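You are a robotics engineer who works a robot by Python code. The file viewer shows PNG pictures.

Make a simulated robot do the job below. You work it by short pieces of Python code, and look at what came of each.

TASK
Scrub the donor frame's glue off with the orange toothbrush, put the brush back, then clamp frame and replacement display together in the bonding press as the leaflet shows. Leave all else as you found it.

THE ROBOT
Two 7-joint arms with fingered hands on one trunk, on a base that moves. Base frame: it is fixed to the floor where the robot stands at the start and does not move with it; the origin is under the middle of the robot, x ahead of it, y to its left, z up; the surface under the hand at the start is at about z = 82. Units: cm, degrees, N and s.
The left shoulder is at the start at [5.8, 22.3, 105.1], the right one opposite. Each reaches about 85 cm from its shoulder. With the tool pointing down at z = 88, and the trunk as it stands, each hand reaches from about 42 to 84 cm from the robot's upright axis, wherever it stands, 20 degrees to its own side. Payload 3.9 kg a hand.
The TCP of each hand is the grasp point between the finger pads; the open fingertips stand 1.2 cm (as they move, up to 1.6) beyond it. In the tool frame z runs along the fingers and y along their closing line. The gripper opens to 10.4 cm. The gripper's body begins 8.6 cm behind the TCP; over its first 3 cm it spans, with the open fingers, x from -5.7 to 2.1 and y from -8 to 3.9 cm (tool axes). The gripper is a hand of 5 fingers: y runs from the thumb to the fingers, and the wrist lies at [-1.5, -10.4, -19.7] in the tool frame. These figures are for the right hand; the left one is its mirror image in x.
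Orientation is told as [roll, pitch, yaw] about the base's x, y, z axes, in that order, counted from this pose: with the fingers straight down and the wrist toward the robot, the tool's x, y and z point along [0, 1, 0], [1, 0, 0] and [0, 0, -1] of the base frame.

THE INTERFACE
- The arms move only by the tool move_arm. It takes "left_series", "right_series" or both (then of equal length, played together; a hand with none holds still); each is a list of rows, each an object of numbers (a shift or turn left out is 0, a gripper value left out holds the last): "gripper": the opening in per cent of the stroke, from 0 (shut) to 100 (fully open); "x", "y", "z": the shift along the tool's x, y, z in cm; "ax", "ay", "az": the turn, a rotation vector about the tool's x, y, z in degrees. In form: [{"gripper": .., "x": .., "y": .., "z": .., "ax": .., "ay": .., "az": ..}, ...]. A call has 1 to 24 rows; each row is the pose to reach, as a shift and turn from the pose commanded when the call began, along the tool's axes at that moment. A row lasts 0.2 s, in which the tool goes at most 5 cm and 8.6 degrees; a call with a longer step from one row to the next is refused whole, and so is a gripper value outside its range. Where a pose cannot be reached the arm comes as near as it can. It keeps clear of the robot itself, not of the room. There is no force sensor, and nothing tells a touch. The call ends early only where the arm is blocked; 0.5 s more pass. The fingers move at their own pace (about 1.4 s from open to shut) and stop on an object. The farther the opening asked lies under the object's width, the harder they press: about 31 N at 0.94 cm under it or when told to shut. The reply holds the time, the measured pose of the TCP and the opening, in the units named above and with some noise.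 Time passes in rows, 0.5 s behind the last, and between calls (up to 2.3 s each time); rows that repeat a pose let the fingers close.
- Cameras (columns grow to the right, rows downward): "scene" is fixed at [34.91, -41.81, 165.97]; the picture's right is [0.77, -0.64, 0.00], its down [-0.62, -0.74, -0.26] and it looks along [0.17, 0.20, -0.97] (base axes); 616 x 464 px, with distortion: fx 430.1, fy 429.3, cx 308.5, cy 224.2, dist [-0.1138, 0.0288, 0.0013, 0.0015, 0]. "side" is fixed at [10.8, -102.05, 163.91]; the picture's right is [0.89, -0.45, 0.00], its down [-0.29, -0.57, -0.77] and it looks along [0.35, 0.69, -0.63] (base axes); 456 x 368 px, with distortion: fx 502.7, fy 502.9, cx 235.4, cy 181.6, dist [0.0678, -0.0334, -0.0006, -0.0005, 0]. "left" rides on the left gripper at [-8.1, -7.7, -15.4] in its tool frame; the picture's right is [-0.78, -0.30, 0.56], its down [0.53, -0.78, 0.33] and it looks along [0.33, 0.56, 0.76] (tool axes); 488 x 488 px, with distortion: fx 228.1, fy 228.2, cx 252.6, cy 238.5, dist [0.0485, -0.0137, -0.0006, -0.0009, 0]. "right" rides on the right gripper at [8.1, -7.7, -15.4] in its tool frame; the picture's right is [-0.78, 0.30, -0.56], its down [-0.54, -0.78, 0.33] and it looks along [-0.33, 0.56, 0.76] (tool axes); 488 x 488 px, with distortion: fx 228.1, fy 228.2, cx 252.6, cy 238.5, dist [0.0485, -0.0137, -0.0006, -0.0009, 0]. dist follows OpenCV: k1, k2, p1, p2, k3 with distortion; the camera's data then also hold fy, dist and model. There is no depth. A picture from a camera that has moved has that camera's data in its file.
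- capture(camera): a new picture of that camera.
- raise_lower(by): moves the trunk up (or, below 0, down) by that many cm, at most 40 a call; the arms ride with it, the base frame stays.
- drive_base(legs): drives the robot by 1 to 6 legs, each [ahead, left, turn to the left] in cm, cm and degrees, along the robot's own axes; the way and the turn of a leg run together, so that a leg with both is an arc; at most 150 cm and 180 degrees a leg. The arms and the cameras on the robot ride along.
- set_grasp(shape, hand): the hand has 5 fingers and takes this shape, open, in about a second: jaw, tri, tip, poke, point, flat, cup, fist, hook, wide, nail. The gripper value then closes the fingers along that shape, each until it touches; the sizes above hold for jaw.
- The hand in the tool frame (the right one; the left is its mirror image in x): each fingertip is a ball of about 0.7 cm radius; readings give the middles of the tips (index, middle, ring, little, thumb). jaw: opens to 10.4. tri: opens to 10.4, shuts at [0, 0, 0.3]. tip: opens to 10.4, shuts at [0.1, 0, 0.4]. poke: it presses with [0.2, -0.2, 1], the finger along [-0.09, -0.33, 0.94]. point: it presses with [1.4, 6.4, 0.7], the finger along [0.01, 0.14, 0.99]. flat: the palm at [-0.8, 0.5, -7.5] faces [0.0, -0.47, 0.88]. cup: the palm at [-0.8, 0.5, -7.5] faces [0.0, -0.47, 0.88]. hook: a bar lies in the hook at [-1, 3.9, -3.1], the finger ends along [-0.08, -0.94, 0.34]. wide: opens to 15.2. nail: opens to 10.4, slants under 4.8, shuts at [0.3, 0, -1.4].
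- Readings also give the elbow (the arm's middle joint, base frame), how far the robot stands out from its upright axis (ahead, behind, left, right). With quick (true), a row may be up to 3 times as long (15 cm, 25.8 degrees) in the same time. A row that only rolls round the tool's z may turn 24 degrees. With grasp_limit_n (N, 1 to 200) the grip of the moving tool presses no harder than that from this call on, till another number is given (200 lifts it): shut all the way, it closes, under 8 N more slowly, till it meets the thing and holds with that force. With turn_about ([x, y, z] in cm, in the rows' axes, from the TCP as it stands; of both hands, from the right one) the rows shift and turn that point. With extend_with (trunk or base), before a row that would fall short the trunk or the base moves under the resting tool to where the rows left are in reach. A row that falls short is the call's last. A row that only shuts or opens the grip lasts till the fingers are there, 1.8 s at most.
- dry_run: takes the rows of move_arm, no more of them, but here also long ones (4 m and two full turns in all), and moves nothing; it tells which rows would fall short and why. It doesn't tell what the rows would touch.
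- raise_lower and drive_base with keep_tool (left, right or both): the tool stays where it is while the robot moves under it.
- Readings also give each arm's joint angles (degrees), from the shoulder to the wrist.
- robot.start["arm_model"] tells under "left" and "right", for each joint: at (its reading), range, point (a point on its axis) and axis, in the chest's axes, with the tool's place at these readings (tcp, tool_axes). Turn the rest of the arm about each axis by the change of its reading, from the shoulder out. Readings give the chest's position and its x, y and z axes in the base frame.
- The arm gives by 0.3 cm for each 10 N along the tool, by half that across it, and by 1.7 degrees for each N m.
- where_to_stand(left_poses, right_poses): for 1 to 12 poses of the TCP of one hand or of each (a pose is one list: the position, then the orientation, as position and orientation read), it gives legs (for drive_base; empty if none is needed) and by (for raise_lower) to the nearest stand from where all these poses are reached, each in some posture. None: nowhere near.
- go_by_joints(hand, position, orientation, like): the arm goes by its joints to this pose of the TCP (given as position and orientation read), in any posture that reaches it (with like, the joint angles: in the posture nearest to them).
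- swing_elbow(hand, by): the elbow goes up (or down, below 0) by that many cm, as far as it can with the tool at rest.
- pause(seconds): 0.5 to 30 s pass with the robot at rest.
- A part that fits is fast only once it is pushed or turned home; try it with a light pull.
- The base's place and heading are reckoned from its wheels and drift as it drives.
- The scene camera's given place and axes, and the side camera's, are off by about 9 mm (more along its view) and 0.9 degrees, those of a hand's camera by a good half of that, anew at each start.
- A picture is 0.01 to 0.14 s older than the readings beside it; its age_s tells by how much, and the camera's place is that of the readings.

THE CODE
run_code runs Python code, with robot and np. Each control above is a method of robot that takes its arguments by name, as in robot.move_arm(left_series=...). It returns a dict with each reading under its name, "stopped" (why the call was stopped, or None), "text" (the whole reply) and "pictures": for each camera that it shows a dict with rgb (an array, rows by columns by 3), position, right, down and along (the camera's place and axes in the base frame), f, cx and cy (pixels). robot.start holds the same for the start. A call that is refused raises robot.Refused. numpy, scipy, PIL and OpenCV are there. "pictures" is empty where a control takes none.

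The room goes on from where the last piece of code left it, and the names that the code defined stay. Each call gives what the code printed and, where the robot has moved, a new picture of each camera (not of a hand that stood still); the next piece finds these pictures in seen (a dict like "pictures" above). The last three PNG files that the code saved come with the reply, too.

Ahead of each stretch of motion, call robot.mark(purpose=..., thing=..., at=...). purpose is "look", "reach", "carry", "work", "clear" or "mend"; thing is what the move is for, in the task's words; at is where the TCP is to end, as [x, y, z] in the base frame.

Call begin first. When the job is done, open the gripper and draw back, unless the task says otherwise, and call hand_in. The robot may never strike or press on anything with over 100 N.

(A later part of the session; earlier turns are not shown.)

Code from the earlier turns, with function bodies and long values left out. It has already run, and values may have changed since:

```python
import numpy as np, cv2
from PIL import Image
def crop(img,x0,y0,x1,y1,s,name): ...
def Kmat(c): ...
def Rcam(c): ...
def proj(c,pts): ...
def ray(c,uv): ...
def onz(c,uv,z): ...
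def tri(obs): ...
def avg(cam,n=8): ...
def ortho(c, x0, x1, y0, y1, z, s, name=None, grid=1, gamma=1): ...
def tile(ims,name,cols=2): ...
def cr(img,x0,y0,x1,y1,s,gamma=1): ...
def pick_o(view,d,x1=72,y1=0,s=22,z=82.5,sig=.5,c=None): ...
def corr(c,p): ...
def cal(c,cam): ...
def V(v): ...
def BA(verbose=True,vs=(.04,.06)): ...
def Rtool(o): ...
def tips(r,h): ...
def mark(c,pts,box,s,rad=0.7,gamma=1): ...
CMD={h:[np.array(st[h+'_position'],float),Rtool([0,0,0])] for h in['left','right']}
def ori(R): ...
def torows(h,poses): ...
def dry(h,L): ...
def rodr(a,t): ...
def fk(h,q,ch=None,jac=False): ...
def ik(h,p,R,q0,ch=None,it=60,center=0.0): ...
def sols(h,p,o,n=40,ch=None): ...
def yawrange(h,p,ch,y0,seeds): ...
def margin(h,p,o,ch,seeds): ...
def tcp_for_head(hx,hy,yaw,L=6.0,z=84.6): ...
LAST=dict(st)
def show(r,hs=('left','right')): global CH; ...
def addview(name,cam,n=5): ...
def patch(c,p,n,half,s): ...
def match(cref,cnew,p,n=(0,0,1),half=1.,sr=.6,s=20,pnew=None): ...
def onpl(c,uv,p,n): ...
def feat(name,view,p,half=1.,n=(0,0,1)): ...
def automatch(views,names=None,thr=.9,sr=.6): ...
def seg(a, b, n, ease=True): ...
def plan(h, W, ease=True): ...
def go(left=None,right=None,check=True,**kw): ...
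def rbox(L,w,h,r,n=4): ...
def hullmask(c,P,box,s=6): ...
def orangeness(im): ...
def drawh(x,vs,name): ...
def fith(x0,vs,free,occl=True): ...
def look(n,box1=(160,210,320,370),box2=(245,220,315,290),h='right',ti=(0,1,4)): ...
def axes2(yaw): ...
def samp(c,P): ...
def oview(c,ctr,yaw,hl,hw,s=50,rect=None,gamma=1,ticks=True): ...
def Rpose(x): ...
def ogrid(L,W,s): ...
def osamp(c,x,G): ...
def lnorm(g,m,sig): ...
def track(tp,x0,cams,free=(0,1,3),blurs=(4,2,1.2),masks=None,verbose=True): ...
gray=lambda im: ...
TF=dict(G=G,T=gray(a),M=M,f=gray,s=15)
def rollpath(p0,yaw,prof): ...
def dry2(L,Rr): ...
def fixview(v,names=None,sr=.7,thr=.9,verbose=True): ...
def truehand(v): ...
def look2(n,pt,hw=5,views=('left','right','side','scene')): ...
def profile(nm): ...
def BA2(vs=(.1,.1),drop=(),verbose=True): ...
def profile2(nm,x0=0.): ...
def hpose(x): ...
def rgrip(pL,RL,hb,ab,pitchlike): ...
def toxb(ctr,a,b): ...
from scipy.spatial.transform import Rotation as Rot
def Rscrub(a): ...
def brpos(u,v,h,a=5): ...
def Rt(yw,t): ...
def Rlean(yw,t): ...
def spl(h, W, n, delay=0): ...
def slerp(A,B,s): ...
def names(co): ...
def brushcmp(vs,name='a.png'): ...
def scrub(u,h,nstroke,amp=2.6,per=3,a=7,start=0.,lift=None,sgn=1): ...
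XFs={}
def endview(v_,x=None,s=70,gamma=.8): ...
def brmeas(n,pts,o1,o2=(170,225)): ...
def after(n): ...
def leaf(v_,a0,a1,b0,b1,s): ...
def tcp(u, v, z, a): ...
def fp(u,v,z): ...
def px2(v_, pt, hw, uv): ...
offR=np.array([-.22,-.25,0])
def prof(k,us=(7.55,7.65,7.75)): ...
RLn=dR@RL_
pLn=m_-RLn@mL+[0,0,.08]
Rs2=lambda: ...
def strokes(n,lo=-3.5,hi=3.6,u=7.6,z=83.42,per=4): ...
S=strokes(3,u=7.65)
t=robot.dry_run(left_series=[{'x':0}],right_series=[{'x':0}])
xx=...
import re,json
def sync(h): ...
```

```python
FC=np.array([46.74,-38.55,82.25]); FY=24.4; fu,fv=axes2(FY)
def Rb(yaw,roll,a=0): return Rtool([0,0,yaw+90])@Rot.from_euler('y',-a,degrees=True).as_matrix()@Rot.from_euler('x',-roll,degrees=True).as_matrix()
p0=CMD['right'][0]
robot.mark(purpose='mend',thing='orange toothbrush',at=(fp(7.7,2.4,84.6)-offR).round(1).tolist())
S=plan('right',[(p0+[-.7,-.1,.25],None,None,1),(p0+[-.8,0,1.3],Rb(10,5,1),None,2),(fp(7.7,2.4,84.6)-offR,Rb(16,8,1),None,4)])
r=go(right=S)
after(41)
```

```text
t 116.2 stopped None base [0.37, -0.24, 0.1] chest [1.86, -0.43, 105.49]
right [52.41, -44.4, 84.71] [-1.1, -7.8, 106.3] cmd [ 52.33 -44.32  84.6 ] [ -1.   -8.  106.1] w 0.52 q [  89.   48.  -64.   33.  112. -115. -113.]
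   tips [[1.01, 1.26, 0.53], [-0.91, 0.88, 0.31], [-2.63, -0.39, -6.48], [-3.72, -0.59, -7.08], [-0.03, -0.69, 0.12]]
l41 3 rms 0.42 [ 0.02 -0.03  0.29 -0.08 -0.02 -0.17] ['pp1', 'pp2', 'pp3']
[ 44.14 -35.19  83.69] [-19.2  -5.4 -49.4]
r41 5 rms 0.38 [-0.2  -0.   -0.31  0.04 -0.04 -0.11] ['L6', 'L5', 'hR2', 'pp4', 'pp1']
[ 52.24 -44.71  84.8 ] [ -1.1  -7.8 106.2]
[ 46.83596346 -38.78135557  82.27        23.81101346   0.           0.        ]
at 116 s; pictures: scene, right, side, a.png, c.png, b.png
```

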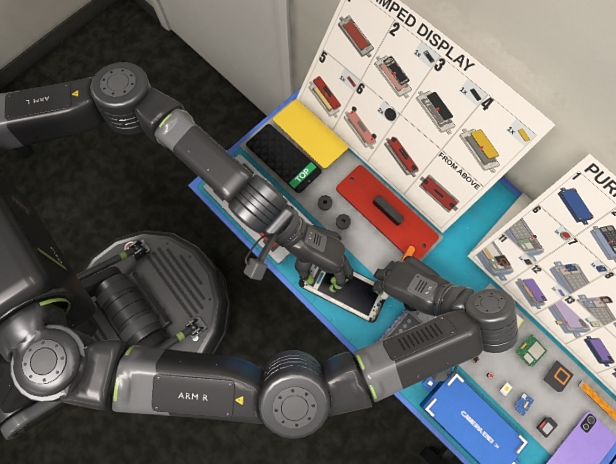

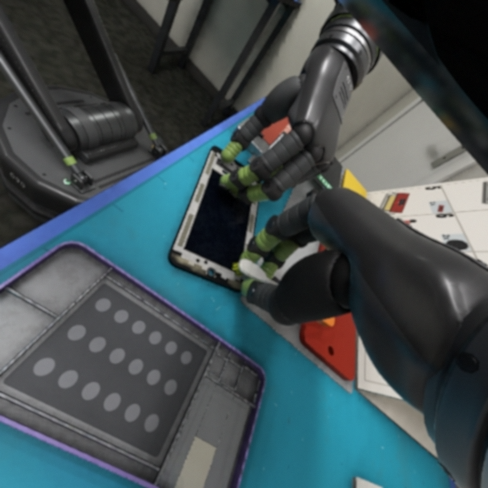

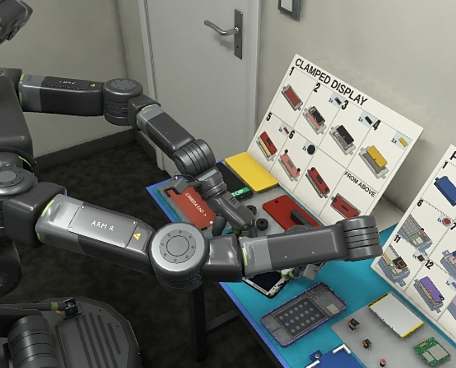

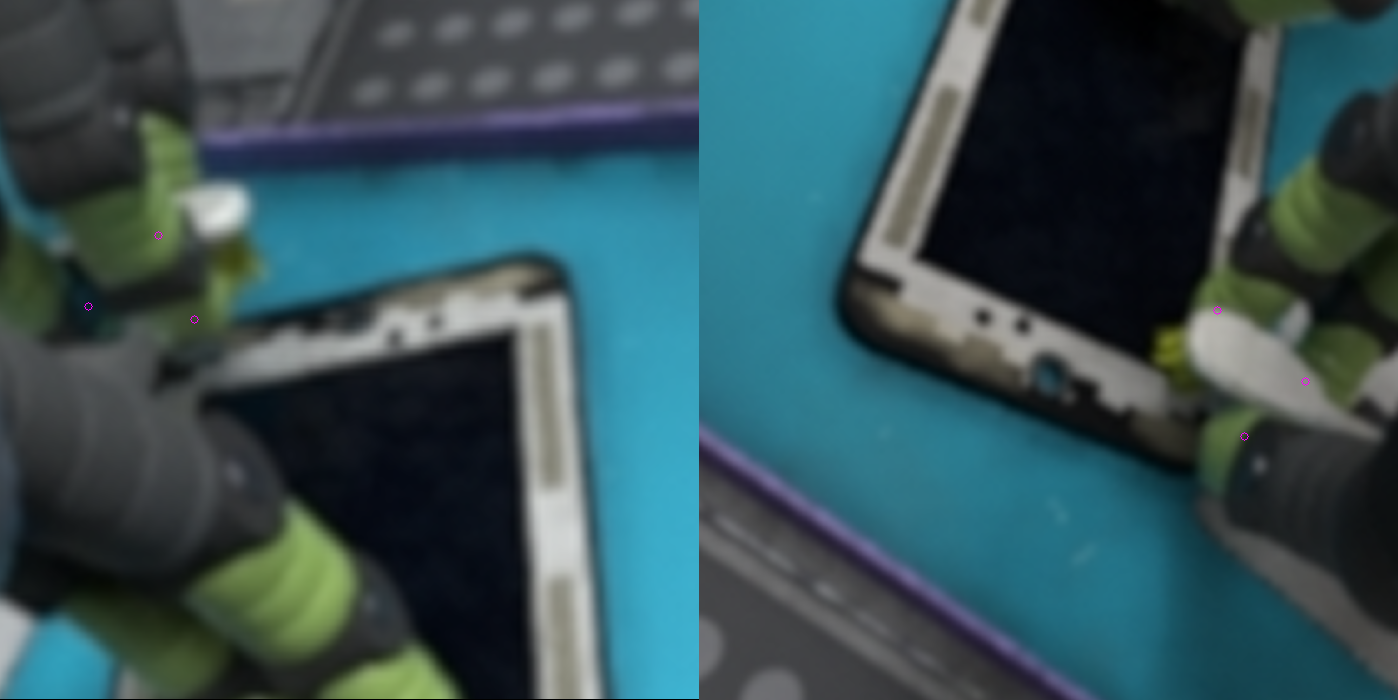

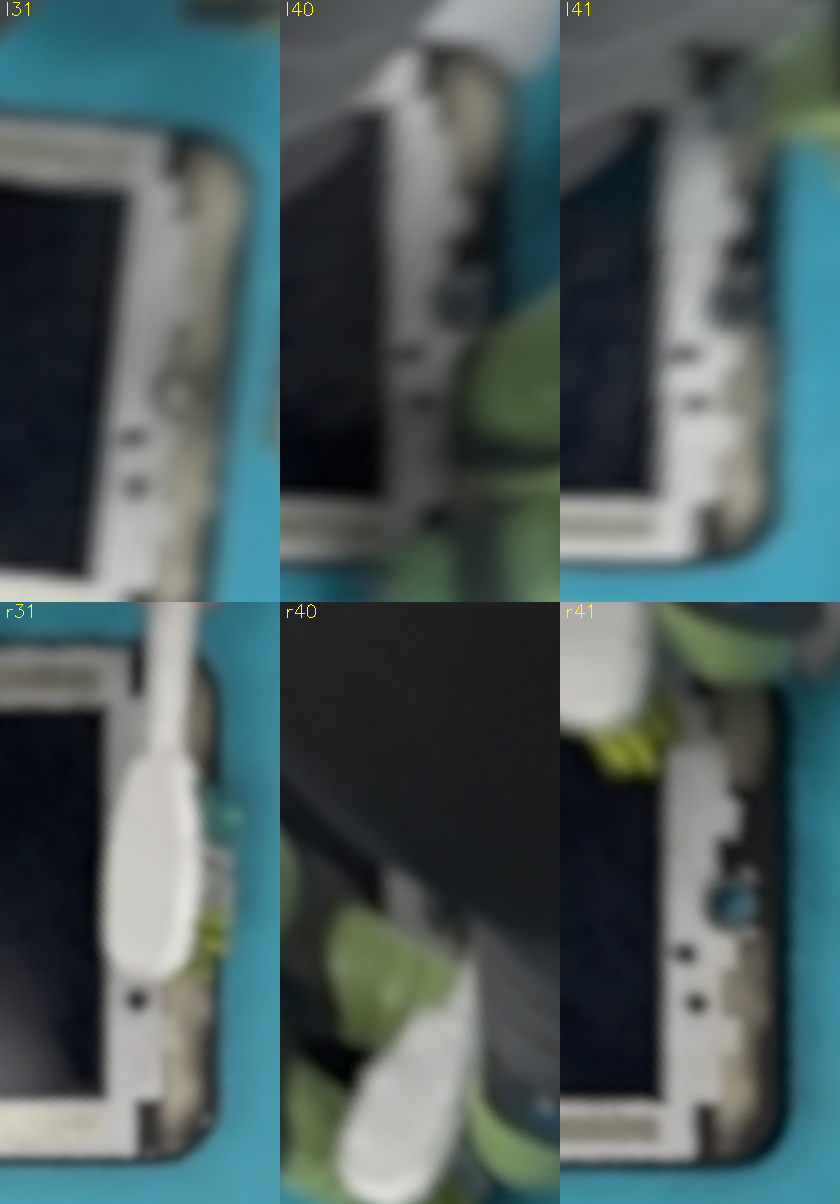

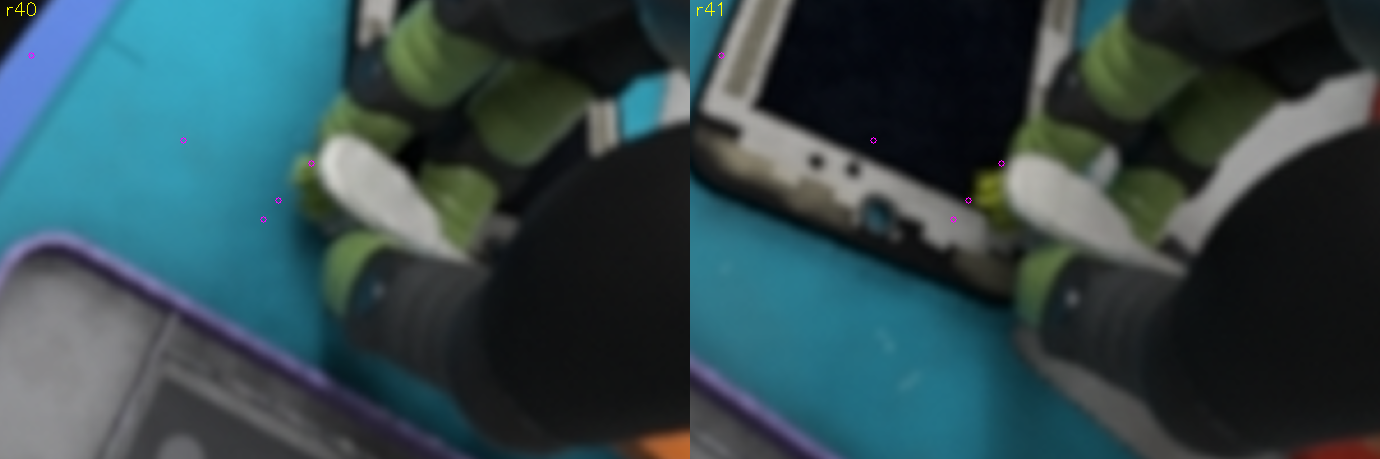

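```python
addview('scene41','scene',8); addview('side41','side',8)
a=cr(V('l41')['rgb'],160,140,280,220,11); b=cr(V('r41')['rgb'],220,235,360,345,9)
Image.fromarray(a).save('a.png'); Image.fromarray(b).save('b.png')
q=proj(V('scene41'),np.array([58,-43,83.5])); q2=proj(V('side41'),np.array([58,-43,83.5]))
tile([cr(V('scene41')['rgb'],q[0]-40,q[1]-35,q[0]+40,q[1]+45,8),cr(V('side41')['rgb'],q2[0]-40,q2[1]-35,q2[0]+40,q2[1]+45,8)],'c.png'); print(q,q2)
```

```text
[402.71126025 266.26816019] [306.63607992 259.75915698]
at 116 s; pictures: a.png, b.png, c.png
```

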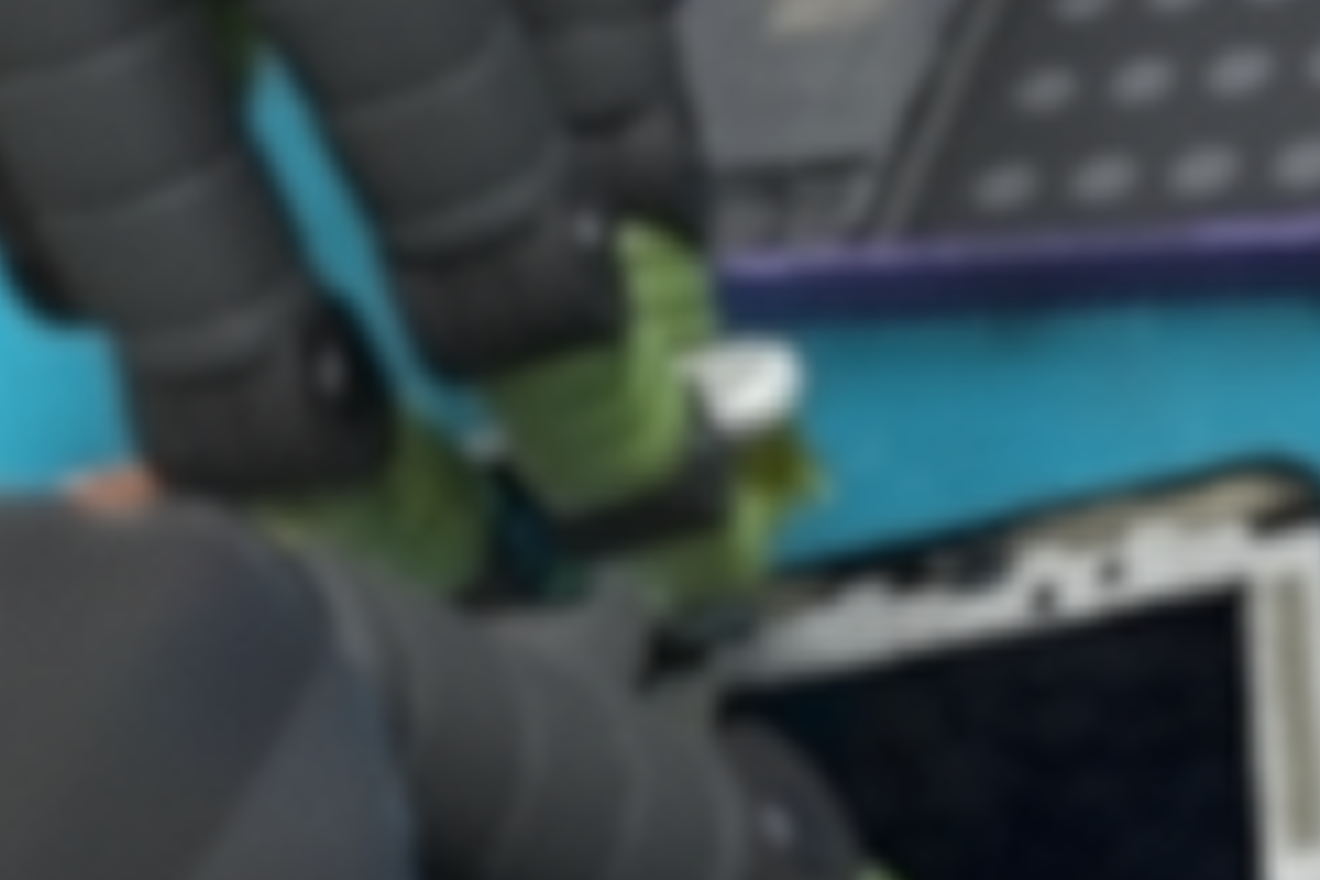

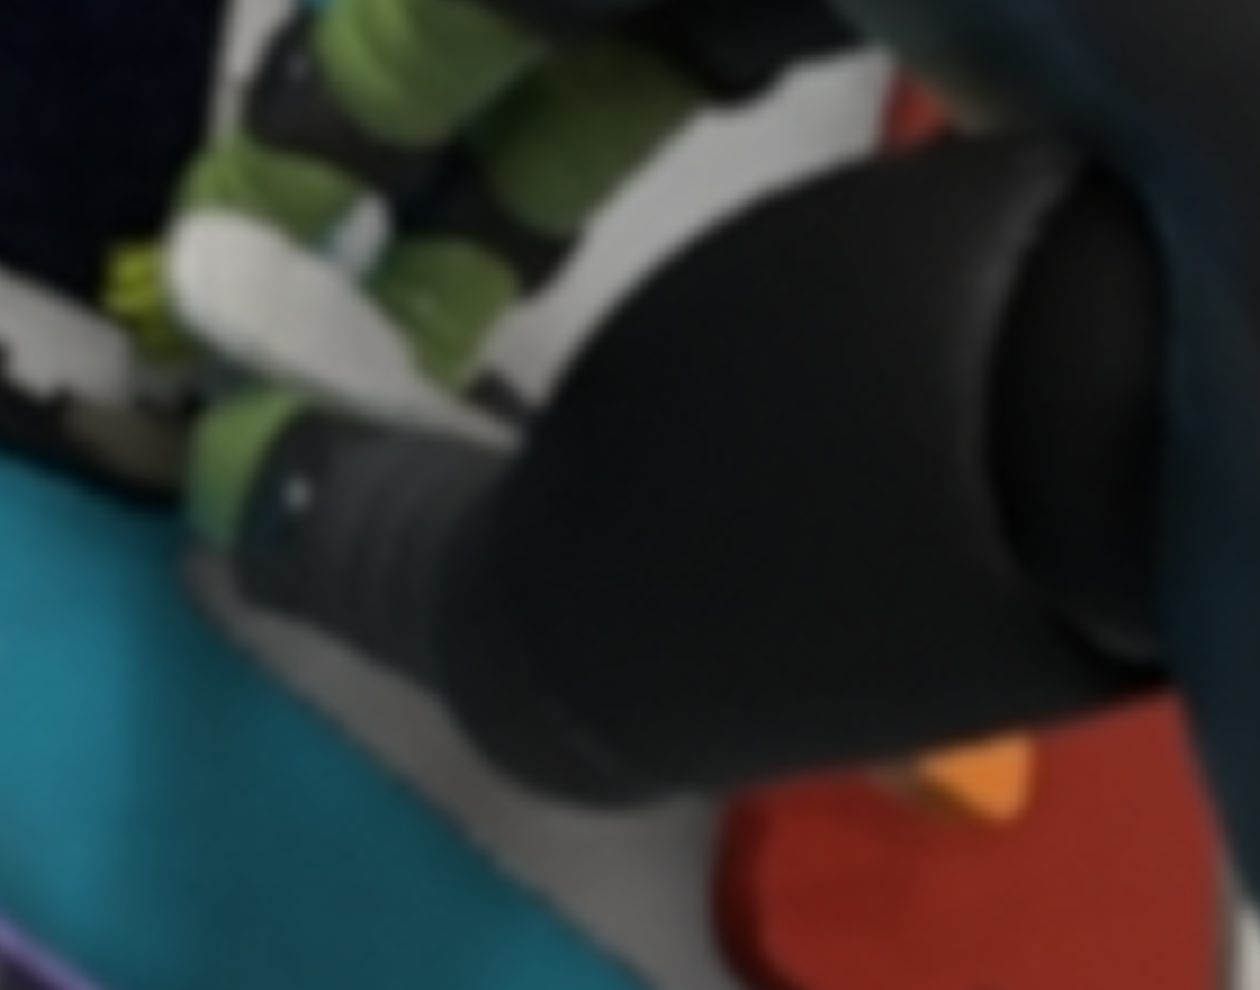

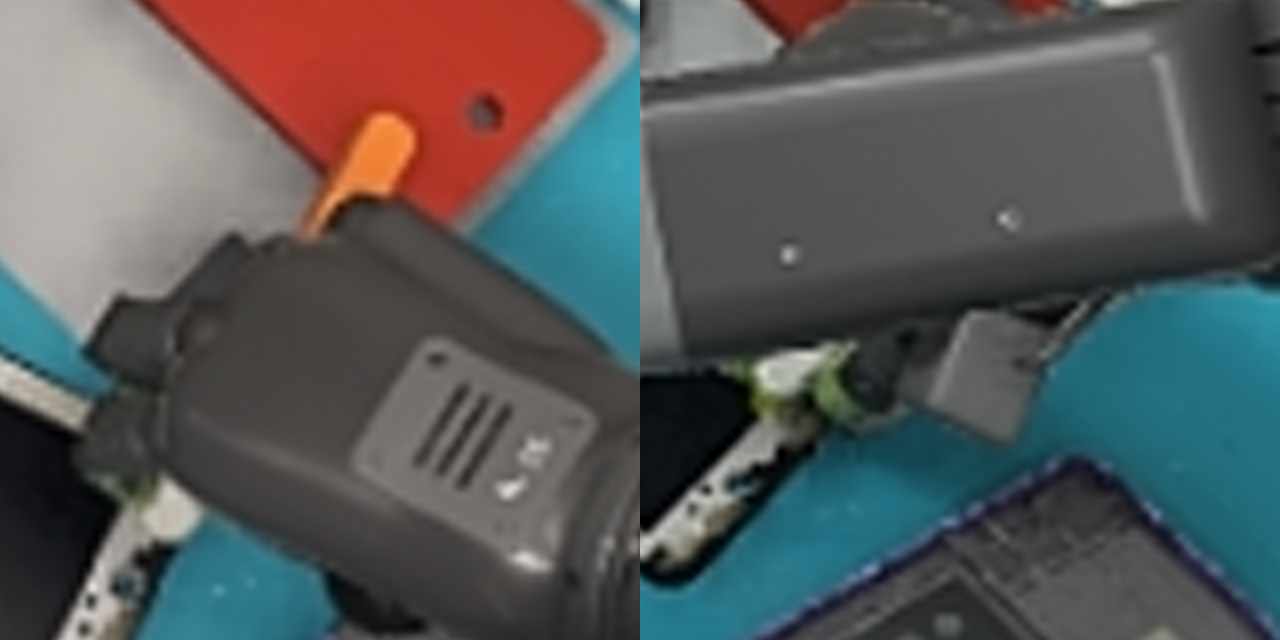

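```python
pR,RR=truehand('r41')
for k,obs in {'tip':[('l41',np.array((800,378))/11+[160,140]),('r41',np.array((178,238))/9+[220,235])],
 'bristle':[('l41',np.array((812,485))/11+[160,140]),('r41',np.array((125,280))/9+[220,235])],
 'tail':[('scene41',np.array((398,120))/8+q-[40,35]),('r41',np.array((1015,760))/9+[220,235])]}.items():
    p,e=tri([(V(a),b) for a,b in obs]); print(k,p.round(2),((p-pR)@RR).round(2),e)
print(XFs['r41'],XFs['l41'])
```

```text
tip [ 50.46 -45.05  85.24] [ 1.8   0.23 -0.45] [array([-0.6, -0.1]), array([-0.7, -0.2])]
bristle [ 50.63 -44.82  84.09] [1.59 0.24 0.71] [array([0., 0.]), array([0., 0.])]
tail [ 61.7  -41.29  84.79] [-10.03   0.64   0.28] [array([-0.2,  0. ]), array([0.3, 0.4])]
[ 46.78873583 -38.69801635  82.27        23.654038     0.           0.        ] [ 46.83596346 -38.78135557  82.27        23.81101346   0.           0.        ]
at 116 s; pictures: none, as the robot has not moved
```

```python
FC=np.array([46.81,-38.74,82.25]); FY=23.7; fu,fv=axes2(FY); offR=np.array([-.15,-.33,.1])
Pv=FC-3.5*fu; q0=fp(7.35,1.3,0)
def arc(th,z):
    p=Pv+Rot.from_euler('z',th,degrees=True).apply(q0-Pv); p[2]=z; return p-offR
W=[(arc(0,84.1),Rb(16,4,3),None,2),(arc(0,83.6),Rb(16,4,3),None,1),(arc(-6,83.6),Rb(12,4,3),None,1),(arc(-12,83.6),Rb(8,4,2),None,1),(arc(-18,83.6),Rb(4,3,1),None,1),(arc(-18,83.78),Rb(3,2,-3),None,2)]
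robot.mark(purpose='mend',thing='donor frame',at=W[-1][0].round(1).tolist())
r=go(right=plan('right',W,ease=False))
XFs['last']=np.array([45,-39.5,82.27,8,0,0])
look2(42,CMD['right'][0],7,('left','right'))
for v_ in ('l42','r42'):
    fixview(v_); print(truehand(v_)[0].round(2),ori(truehand(v_)[1]).round(1))
    for y0 in (6,14,22):
        p=Pv+Rot.from_euler('z',y0-FY,degrees=True).apply(FC-Pv); track(TF,[p[0],p[1],82.27,y0,0,0],[V(v_)])
```

```text
t 119.0 stopped None base [0.36, -0.23, 0.1] chest [1.84, -0.27, 105.87]
right [47.91, -45.7, 83.69] [3.2, -2.3, 92.8] cmd [ 47.92 -45.87  83.68] [ 3.  -2.  92.9] w 0.6 q [  81.   64.  -63.   59.  117. -102.  -93.]
   tips [[0.89, 1.27, 0.46], [-0.93, 0.78, 0.36], [-2.48, -0.58, -6.41], [-3.69, -0.57, -7.05], [-0.08, -0.9, 0.21]]
l42 2 rms 0.18 [ 0.01 -0.01  0.06  0.01 -0.02 -0.01] ['pp1', 'pp3']
[ 43.94 -35.2   83.74] [-19.4  -5.3 -49.2]
fit [ 46.3  -38.71  82.27  19.23   0.     0.  ] inlier [0.15]
fit [ 46.33 -38.67  82.27  21.07   0.     0.  ] inlier [0.33]
fit [ 46.33 -38.67  82.27  21.07   0.     0.  ] inlier [0.33]
r42 4 rms 0.14 [-0.24  0.11 -0.16  0.03 -0.03 -0.11] ['Lp3', 'L5', 'pp1', 'pp4']
[ 47.75 -45.96  83.64] [ 3.2 -2.3 92.7]
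fit [ 46.38 -38.73  82.27  20.58   0.     0.  ] inlier [0.22]
fit [ 46.38 -38.75  82.27  20.72   0.     0.  ] inlier [0.29]
fit [ 46.38 -38.75  82.27  20.72   0.     0.  ] inlier [0.29]
at 119 s; pictures: scene, right, side, a.png
```

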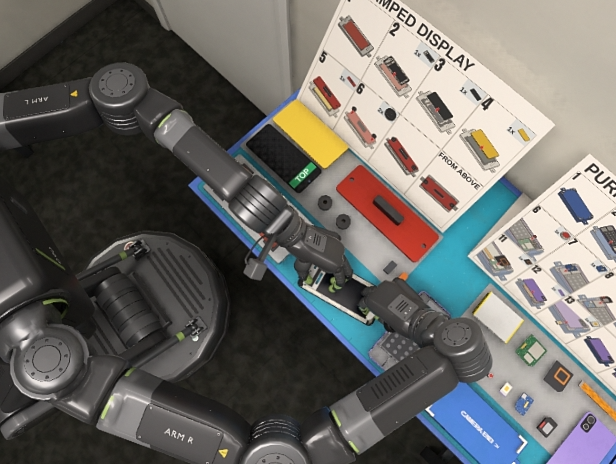

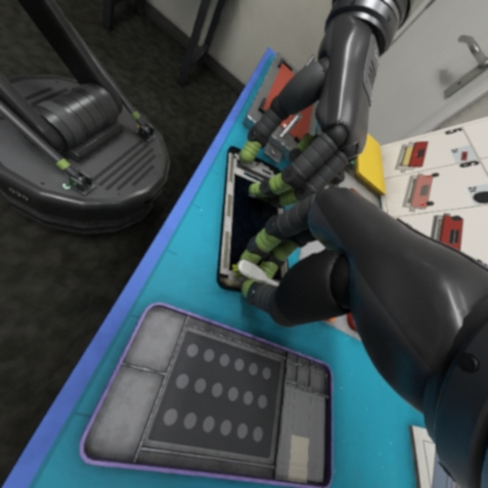

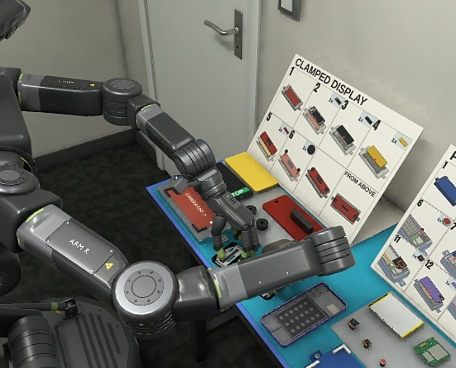

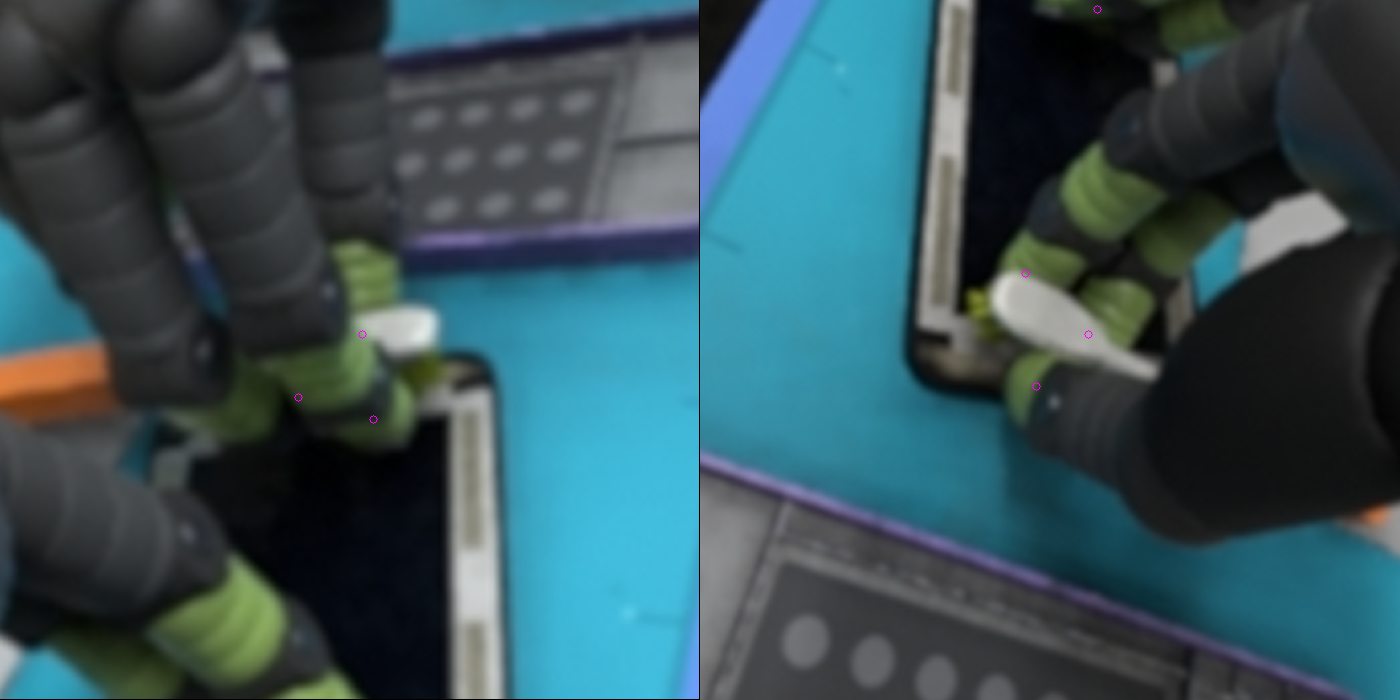

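```python
FC=np.array([46.36,-38.72,82.25]); FY=20.8; fu,fv=axes2(FY); offR=np.array([-.17,-.15,0])
pL_,RL_=CMD['left']; Pv=np.array([43.95,-35.15,0]); q0=fp(7.75,-1.0,0)
def rz(th): return Rot.from_euler('z',th,degrees=True).as_matrix()
def arcL(th,z): return (np.array([pL_[0],pL_[1],z]),rz(th)@RL_,None,1)
WR=[(arc(0,83.7),Rb(3,1,0),None,1),(arc(0,83.38),Rb(3,1,0),None,1)]+[(arc(th,83.38),Rb(3,1,0),None,1) for th in (-4,-9,-14)]+[(arc(-14,83.7),Rb(3,1,-3),None,2)]
WL=[arcL(0,83.6),arcL(0,83.55)]+[arcL(th,83.55) for th in (-4,-9,-14)]+[arcL(-14,83.45)]
robot.mark(purpose='mend',thing='donor frame',at=WR[-1][0].round(1).tolist())
r=go(left=plan('left',WL,ease=False),right=plan('right',WR,ease=False))
def findframe(v_,guesses,free=(0,1,3)):
    best=None
    import io,contextlib
    for g in guesses:
        f=io.StringIO()
        with contextlib.redirect_stdout(f): x_=track(TF,g,[V(v_)],free=free)
        sc=float(f.getvalue().split('[')[-1].split(']')[0])
        if best is None or sc>best[0]: best=(sc,x_)
    XFs[v_]=best[1]; XFs['last']=best[1]; print(v_,'frame',best[1].round(2),best[0]); return best[1]
look2(43,CMD['right'][0],7,('left','right'))
Pv[2]=82.25
for v_ in ('l43','r43'):
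    fixview(v_); print(truehand(v_)[0].round(2),ori(truehand(v_)[1]).round(1))
    findframe(v_,[[*(Pv+rz(y0-FY)@(FC-Pv))[:2],82.27,y0,0,0] for y0 in (6,12,18)])
```

```text
t 121.0 stopped None base [0.36, -0.24, 0.1] chest [1.67, -0.31, 105.93]
left [43.79, -35.14, 83.88] [-19.5, -5.4, -63.3] cmd [ 43.88 -35.07  83.45] [-19.4  -5.4 -63.2] w 2.87 q [ 91. -22. -86.  52.  91. -46.  11.]
   tips [[-0.83, 2.26, 0.34], [0.81, 2.37, 0.37], [2.54, -0.73, -5.49], [3.75, -0.83, -6.17], [-0.17, -2.18, 0.22]]
right [45.52, -46.83, 83.77] [2.8, -1.2, 93.0] cmd [ 45.52 -46.86  83.7 ] [ 3.  -1.  92.9] w 0.55 q [  79.   69.  -62.   65.  117. -101.  -92.]
   tips [[0.88, 1.28, 0.55], [-0.89, 0.94, 0.4], [-2.47, -0.33, -6.48], [-3.77, -0.57, -7.12], [-0.15, -0.8, 0.24]]
l43 1 rms 0.02 [-0.02 -0.04 -0.01 -0.02  0.01  0.01] ['pp3']
[ 43.8  -35.17  83.92] [-19.5  -5.4 -63.3]
l43 frame [ 46.   -38.99  82.27  15.52   0.     0.  ] 0.31
r43 6 rms 0.60 [-0.28  0.17 -0.11 -0.1  -0.04 -0.09] ['Lp3', 'pp1', 'pp4', 'Lp2', 'L5', 'pp2']
[ 45.35 -47.08  83.66] [ 2.8 -1.3 93. ]
r43 frame [ 46.08 -39.11  82.27  14.83   0.     0.  ] 0.2
at 121 s; pictures: scene, right, left, side, a.png
```

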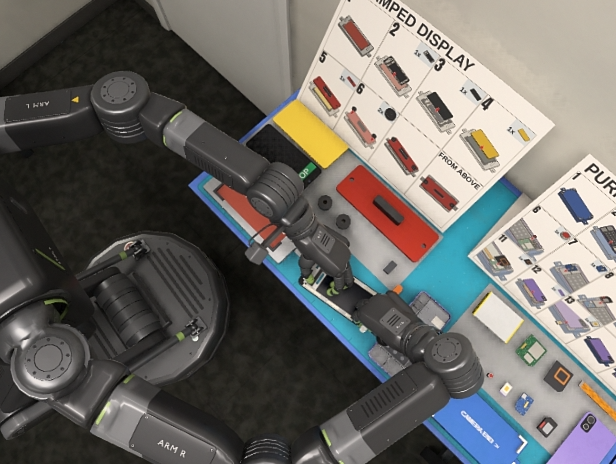

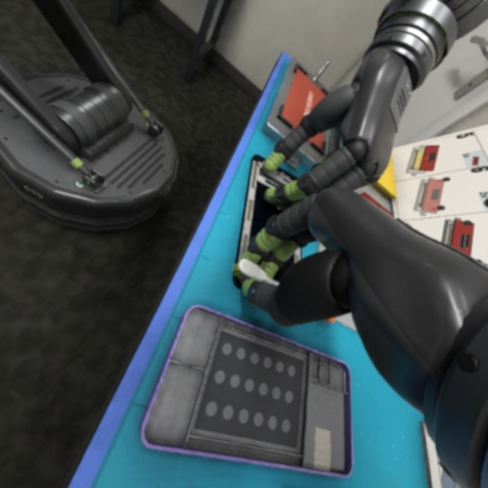

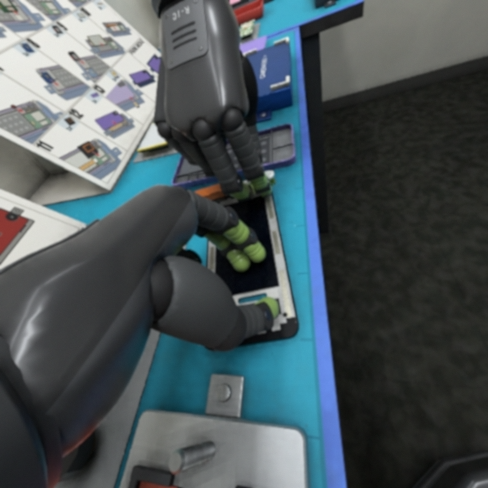

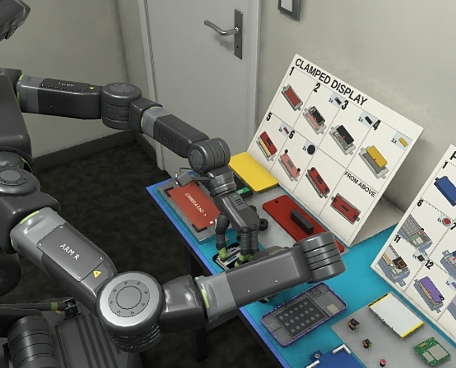

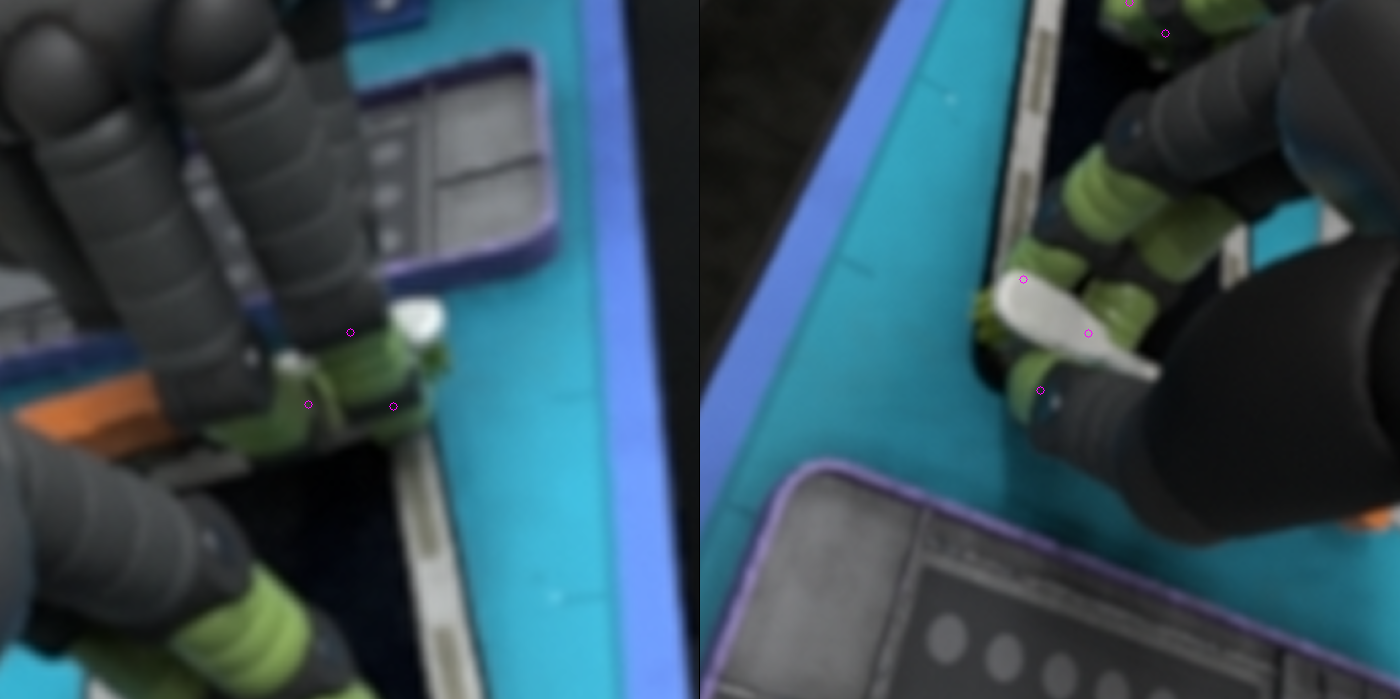

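```python
FC=np.array([46.03,-39.03,82.25]); FY=15.3; fu,fv=axes2(FY); offR=np.array([-.17,-.2,-.02])
p1=fp(7.95,-.7,83.72)-offR
robot.mark(purpose='mend',thing='orange toothbrush',at=p1.round(1).tolist())
r=go(right=plan('right',[((CMD['right'][0]+p1)/2+[0,0,.15],None,None,1),(p1,Rb(4,0,-3),None,1),(None,None,None,1),(None,None,21,1)]))
look2(44,CMD['right'][0],6,('left','right'))
for v_ in ('l44','r44'):
    fixview(v_); print(truehand(v_)[0].round(2),ori(truehand(v_)[1]).round(1)); findframe(v_,[XFs['last']])
```

```text
t 123.1 stopped None base [0.37, -0.24, 0.1] chest [1.69, -0.33, 105.92]
right [47.62, -46.68, 83.72] [3.0, -0.2, 93.9] cmd [ 47.62 -46.68  83.74] [ 3.  0. 94.] w 2.01 q [  81.   64.  -62.   59.  114. -104.  -94.]
   tips [[0.92, 1.82, 0.38], [-0.89, 1.8, 0.42], [-2.48, -0.69, -5.59], [-3.6, -0.91, -6.24], [0.04, -1.78, 0.3]]
l44 1 rms 0.03 [-0.02 -0.06 -0.02 -0.03  0.01  0.01] ['pp3']
[ 43.82 -35.23  83.97] [-19.6  -5.5 -63.3]
l44 frame [ 46.14 -38.88  82.27  15.24   0.     0.  ] 0.33
r44 6 rms 0.58 [-0.26  0.2  -0.19 -0.09  0.07 -0.23] ['Lp2', 'Lp3', 'pp1', 'pp2', 'pc1', 'pp4']
[ 47.44 -47.02  83.65] [ 3.2 -0.3 93.8]
r44 frame [ 46.2  -38.97  82.27  14.79   0.     0.  ] 0.24
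at 123 s; pictures: scene, right, side, a.png
```

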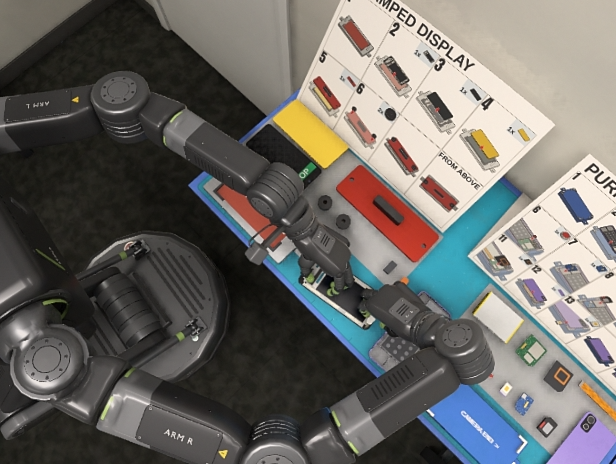

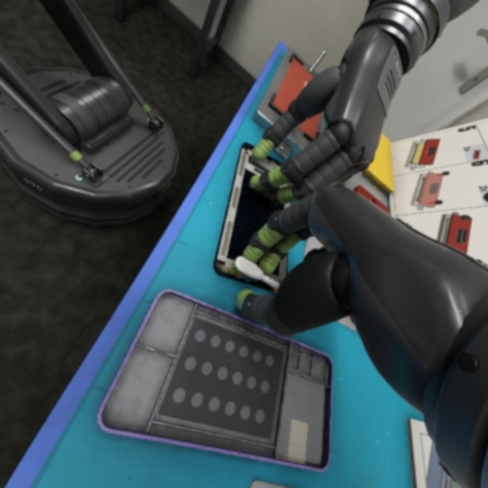

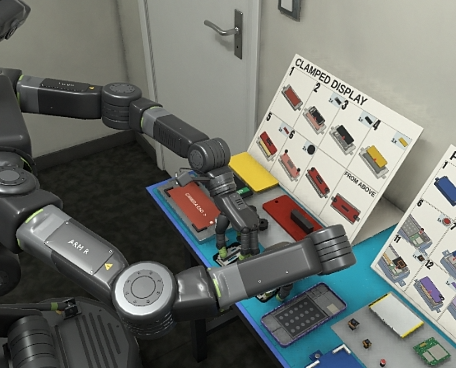

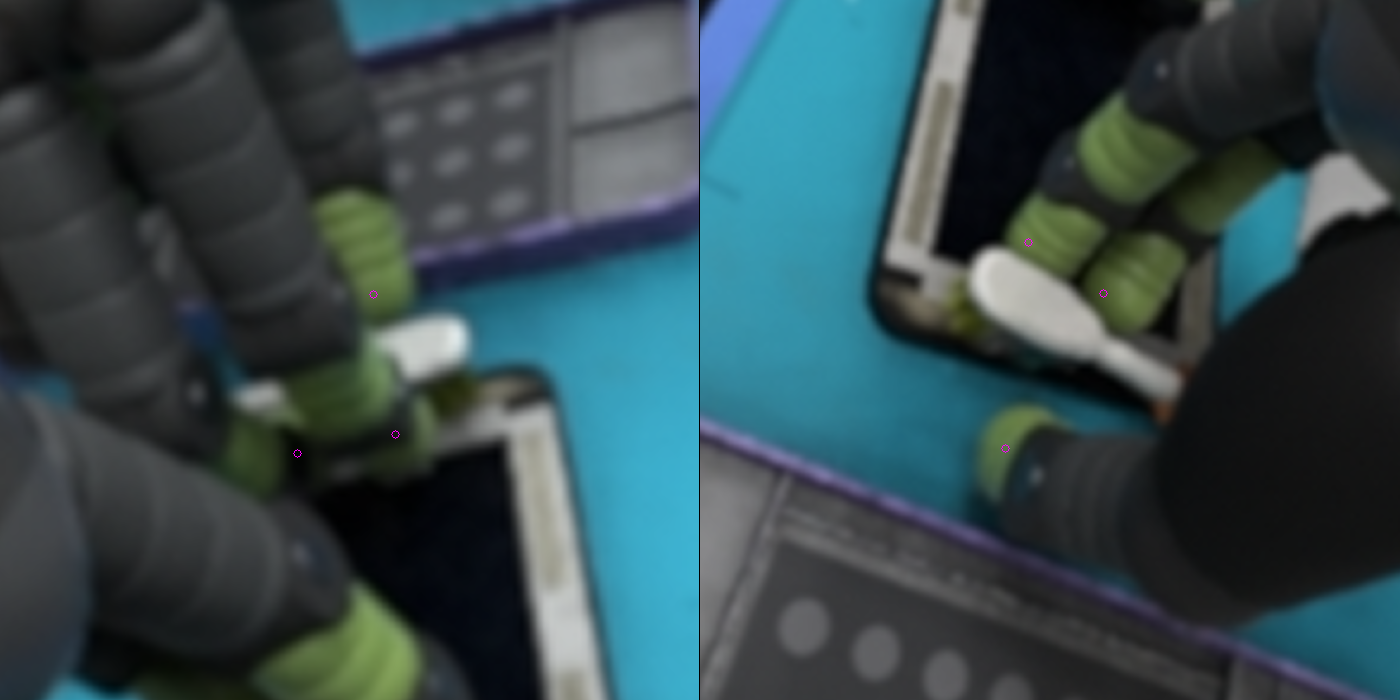

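```python
def tri2(n,pt,hw,pairs):
    pR,RR=truehand('r%d'%n); x=XFs['r%d'%n]; u,v=axes2(x[3]); out={}
    for k,(a,b) in pairs.items():
        p,e=tri([(V('l%d'%n),px2('l%d'%n,pt,hw,a)),(V('r%d'%n),px2('r%d'%n,pt,hw,b))]); out[k]=p
        print(k,p.round(2),'tool',((p-pR)@RR).round(2),'frame',np.round([(p-x[:3])@u,(p-x[:3])@v,p[2]-82.25],2),e[0])
    return out
o_=tri2(44,CMD['right'][0],6,{'tip':((468,333),(279,265)),'neck':((250,397),(440,372))})
pR,RR=truehand('r44'); c=V('r44')
for nm,uv in (('tip',(279,265)),('junction',(402,347)),('neckhandle',(472,391))):
    d=ray(c,px2('r44',CMD['right'][0],6,uv)); print(nm,[(c['position']+d*(z0-c['position'][2])/d[2]).round(2) for z0 in (83.3,83.6,83.9)])
tile([cr(V('r44')['rgb'],215,235,305,315,8),cr(V('l44')['rgb'],210,150,300,230,8)],'a.png')
addview('scene44','scene',6); q=proj(V('scene44'),np.array([56,-45,82.6])); Image.fromarray(cr(V('scene44')['rgb'],q[0]-40,q[1]-35,q[0]+40,q[1]+45,8)).save('b.png'); print(q)
```

```text
tip [ 45.49 -46.61  83.99] tool [ 1.93  0.54 -0.23] frame [ 7.21 -2.64  1.74] [-0.5 -0. ]
neck [ 49.46 -46.21  83.41] tool [-2.08  0.67  0.13] frame [7.83 1.3  1.16] [0.9 0.2]
tip [array([ 45.75, -46.2 ,  83.3 ]), array([ 45.66, -46.37,  83.6 ]), array([ 45.57, -46.54,  83.9 ])]
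junction [array([ 48.51, -46.19,  83.3 ]), array([ 48.37, -46.37,  83.6 ]), array([ 48.23, -46.54,  83.9 ])]
neckhandle [array([ 50.16, -46.14,  83.3 ]), array([ 49.98, -46.31,  83.6 ]), array([ 49.81, -46.49,  83.9 ])]
[401.04374443 281.40625588]
at 123 s; pictures: a.png, b.png
```

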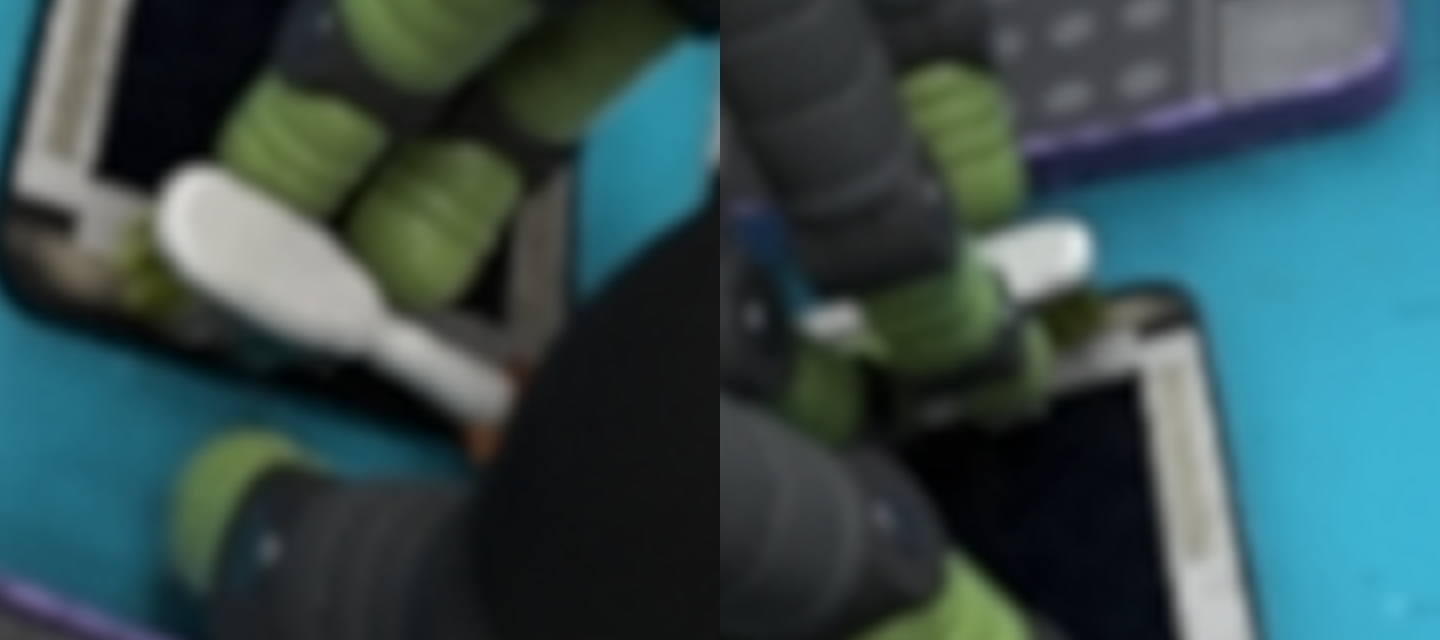

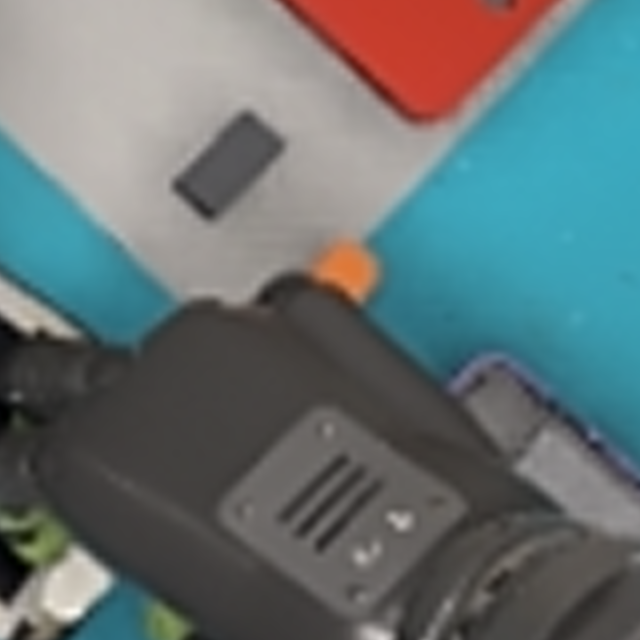

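```python
FC=np.array([46.17,-38.95,82.25]); FY=15.0; fu,fv=axes2(FY); offR=np.array([-.18,-.3,-.05])
HC=np.array([46.95,-46.48,83.9])
p1=np.array([HC[0],HC[1],85.5])-offR
robot.mark(purpose='reach',thing='orange toothbrush',at=p1.round(1).tolist())
r=go(right=plan('right',[(CMD['right'][0]+[-.1,.35,.9],None,None,1),(p1,Rb(6.7,0,-2),None,1),(None,None,0,1)]))
look2(45,HC,4,('left','right'))
for v_ in ('l45','r45'):
    fixview(v_); print(truehand(v_)[0].round(2),ori(truehand(v_)[1]).round(1)); findframe(v_,[XFs['last']])
```

```text
t 125.3 stopped None base [0.37, -0.24, 0.1] chest [1.71, -0.3, 105.93]
right [47.29, -46.09, 85.55] [2.2, -0.1, 96.4] cmd [ 47.13 -46.18  85.55] [ 2.   0.  96.7] w 0.01 q [  82.   64.  -61.   62.  114. -106.  -93.]
   tips [[0.91, 0.34, 0.39], [-0.87, 0.39, 0.28], [-2.5, -0.63, -5.81], [-3.58, -0.79, -6.38], [0.01, -0.55, 0.18]]
l45 1 rms 0.03 [-0.01  0.06  0.02  0.03  0.   -0.  ] ['pp3']
[ 43.87 -35.08  83.94] [-19.5  -5.5 -63.3]
l45 frame [ 46.19 -38.82  82.27  15.18   0.     0.  ] 0.34
r45 5 rms 0.12 [-0.37  0.1  -0.21 -0.03 -0.07 -0.04] ['Lp3', 'L5', 'pp1', 'pp4', 'pp2']
[ 47.03 -46.41  85.49] [ 2.2 -0.2 96.4]
r45 frame [ 46.25 -38.93  82.27  14.8    0.     0.  ] 0.24
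at 125 s; pictures: scene, right, side, a.png
```

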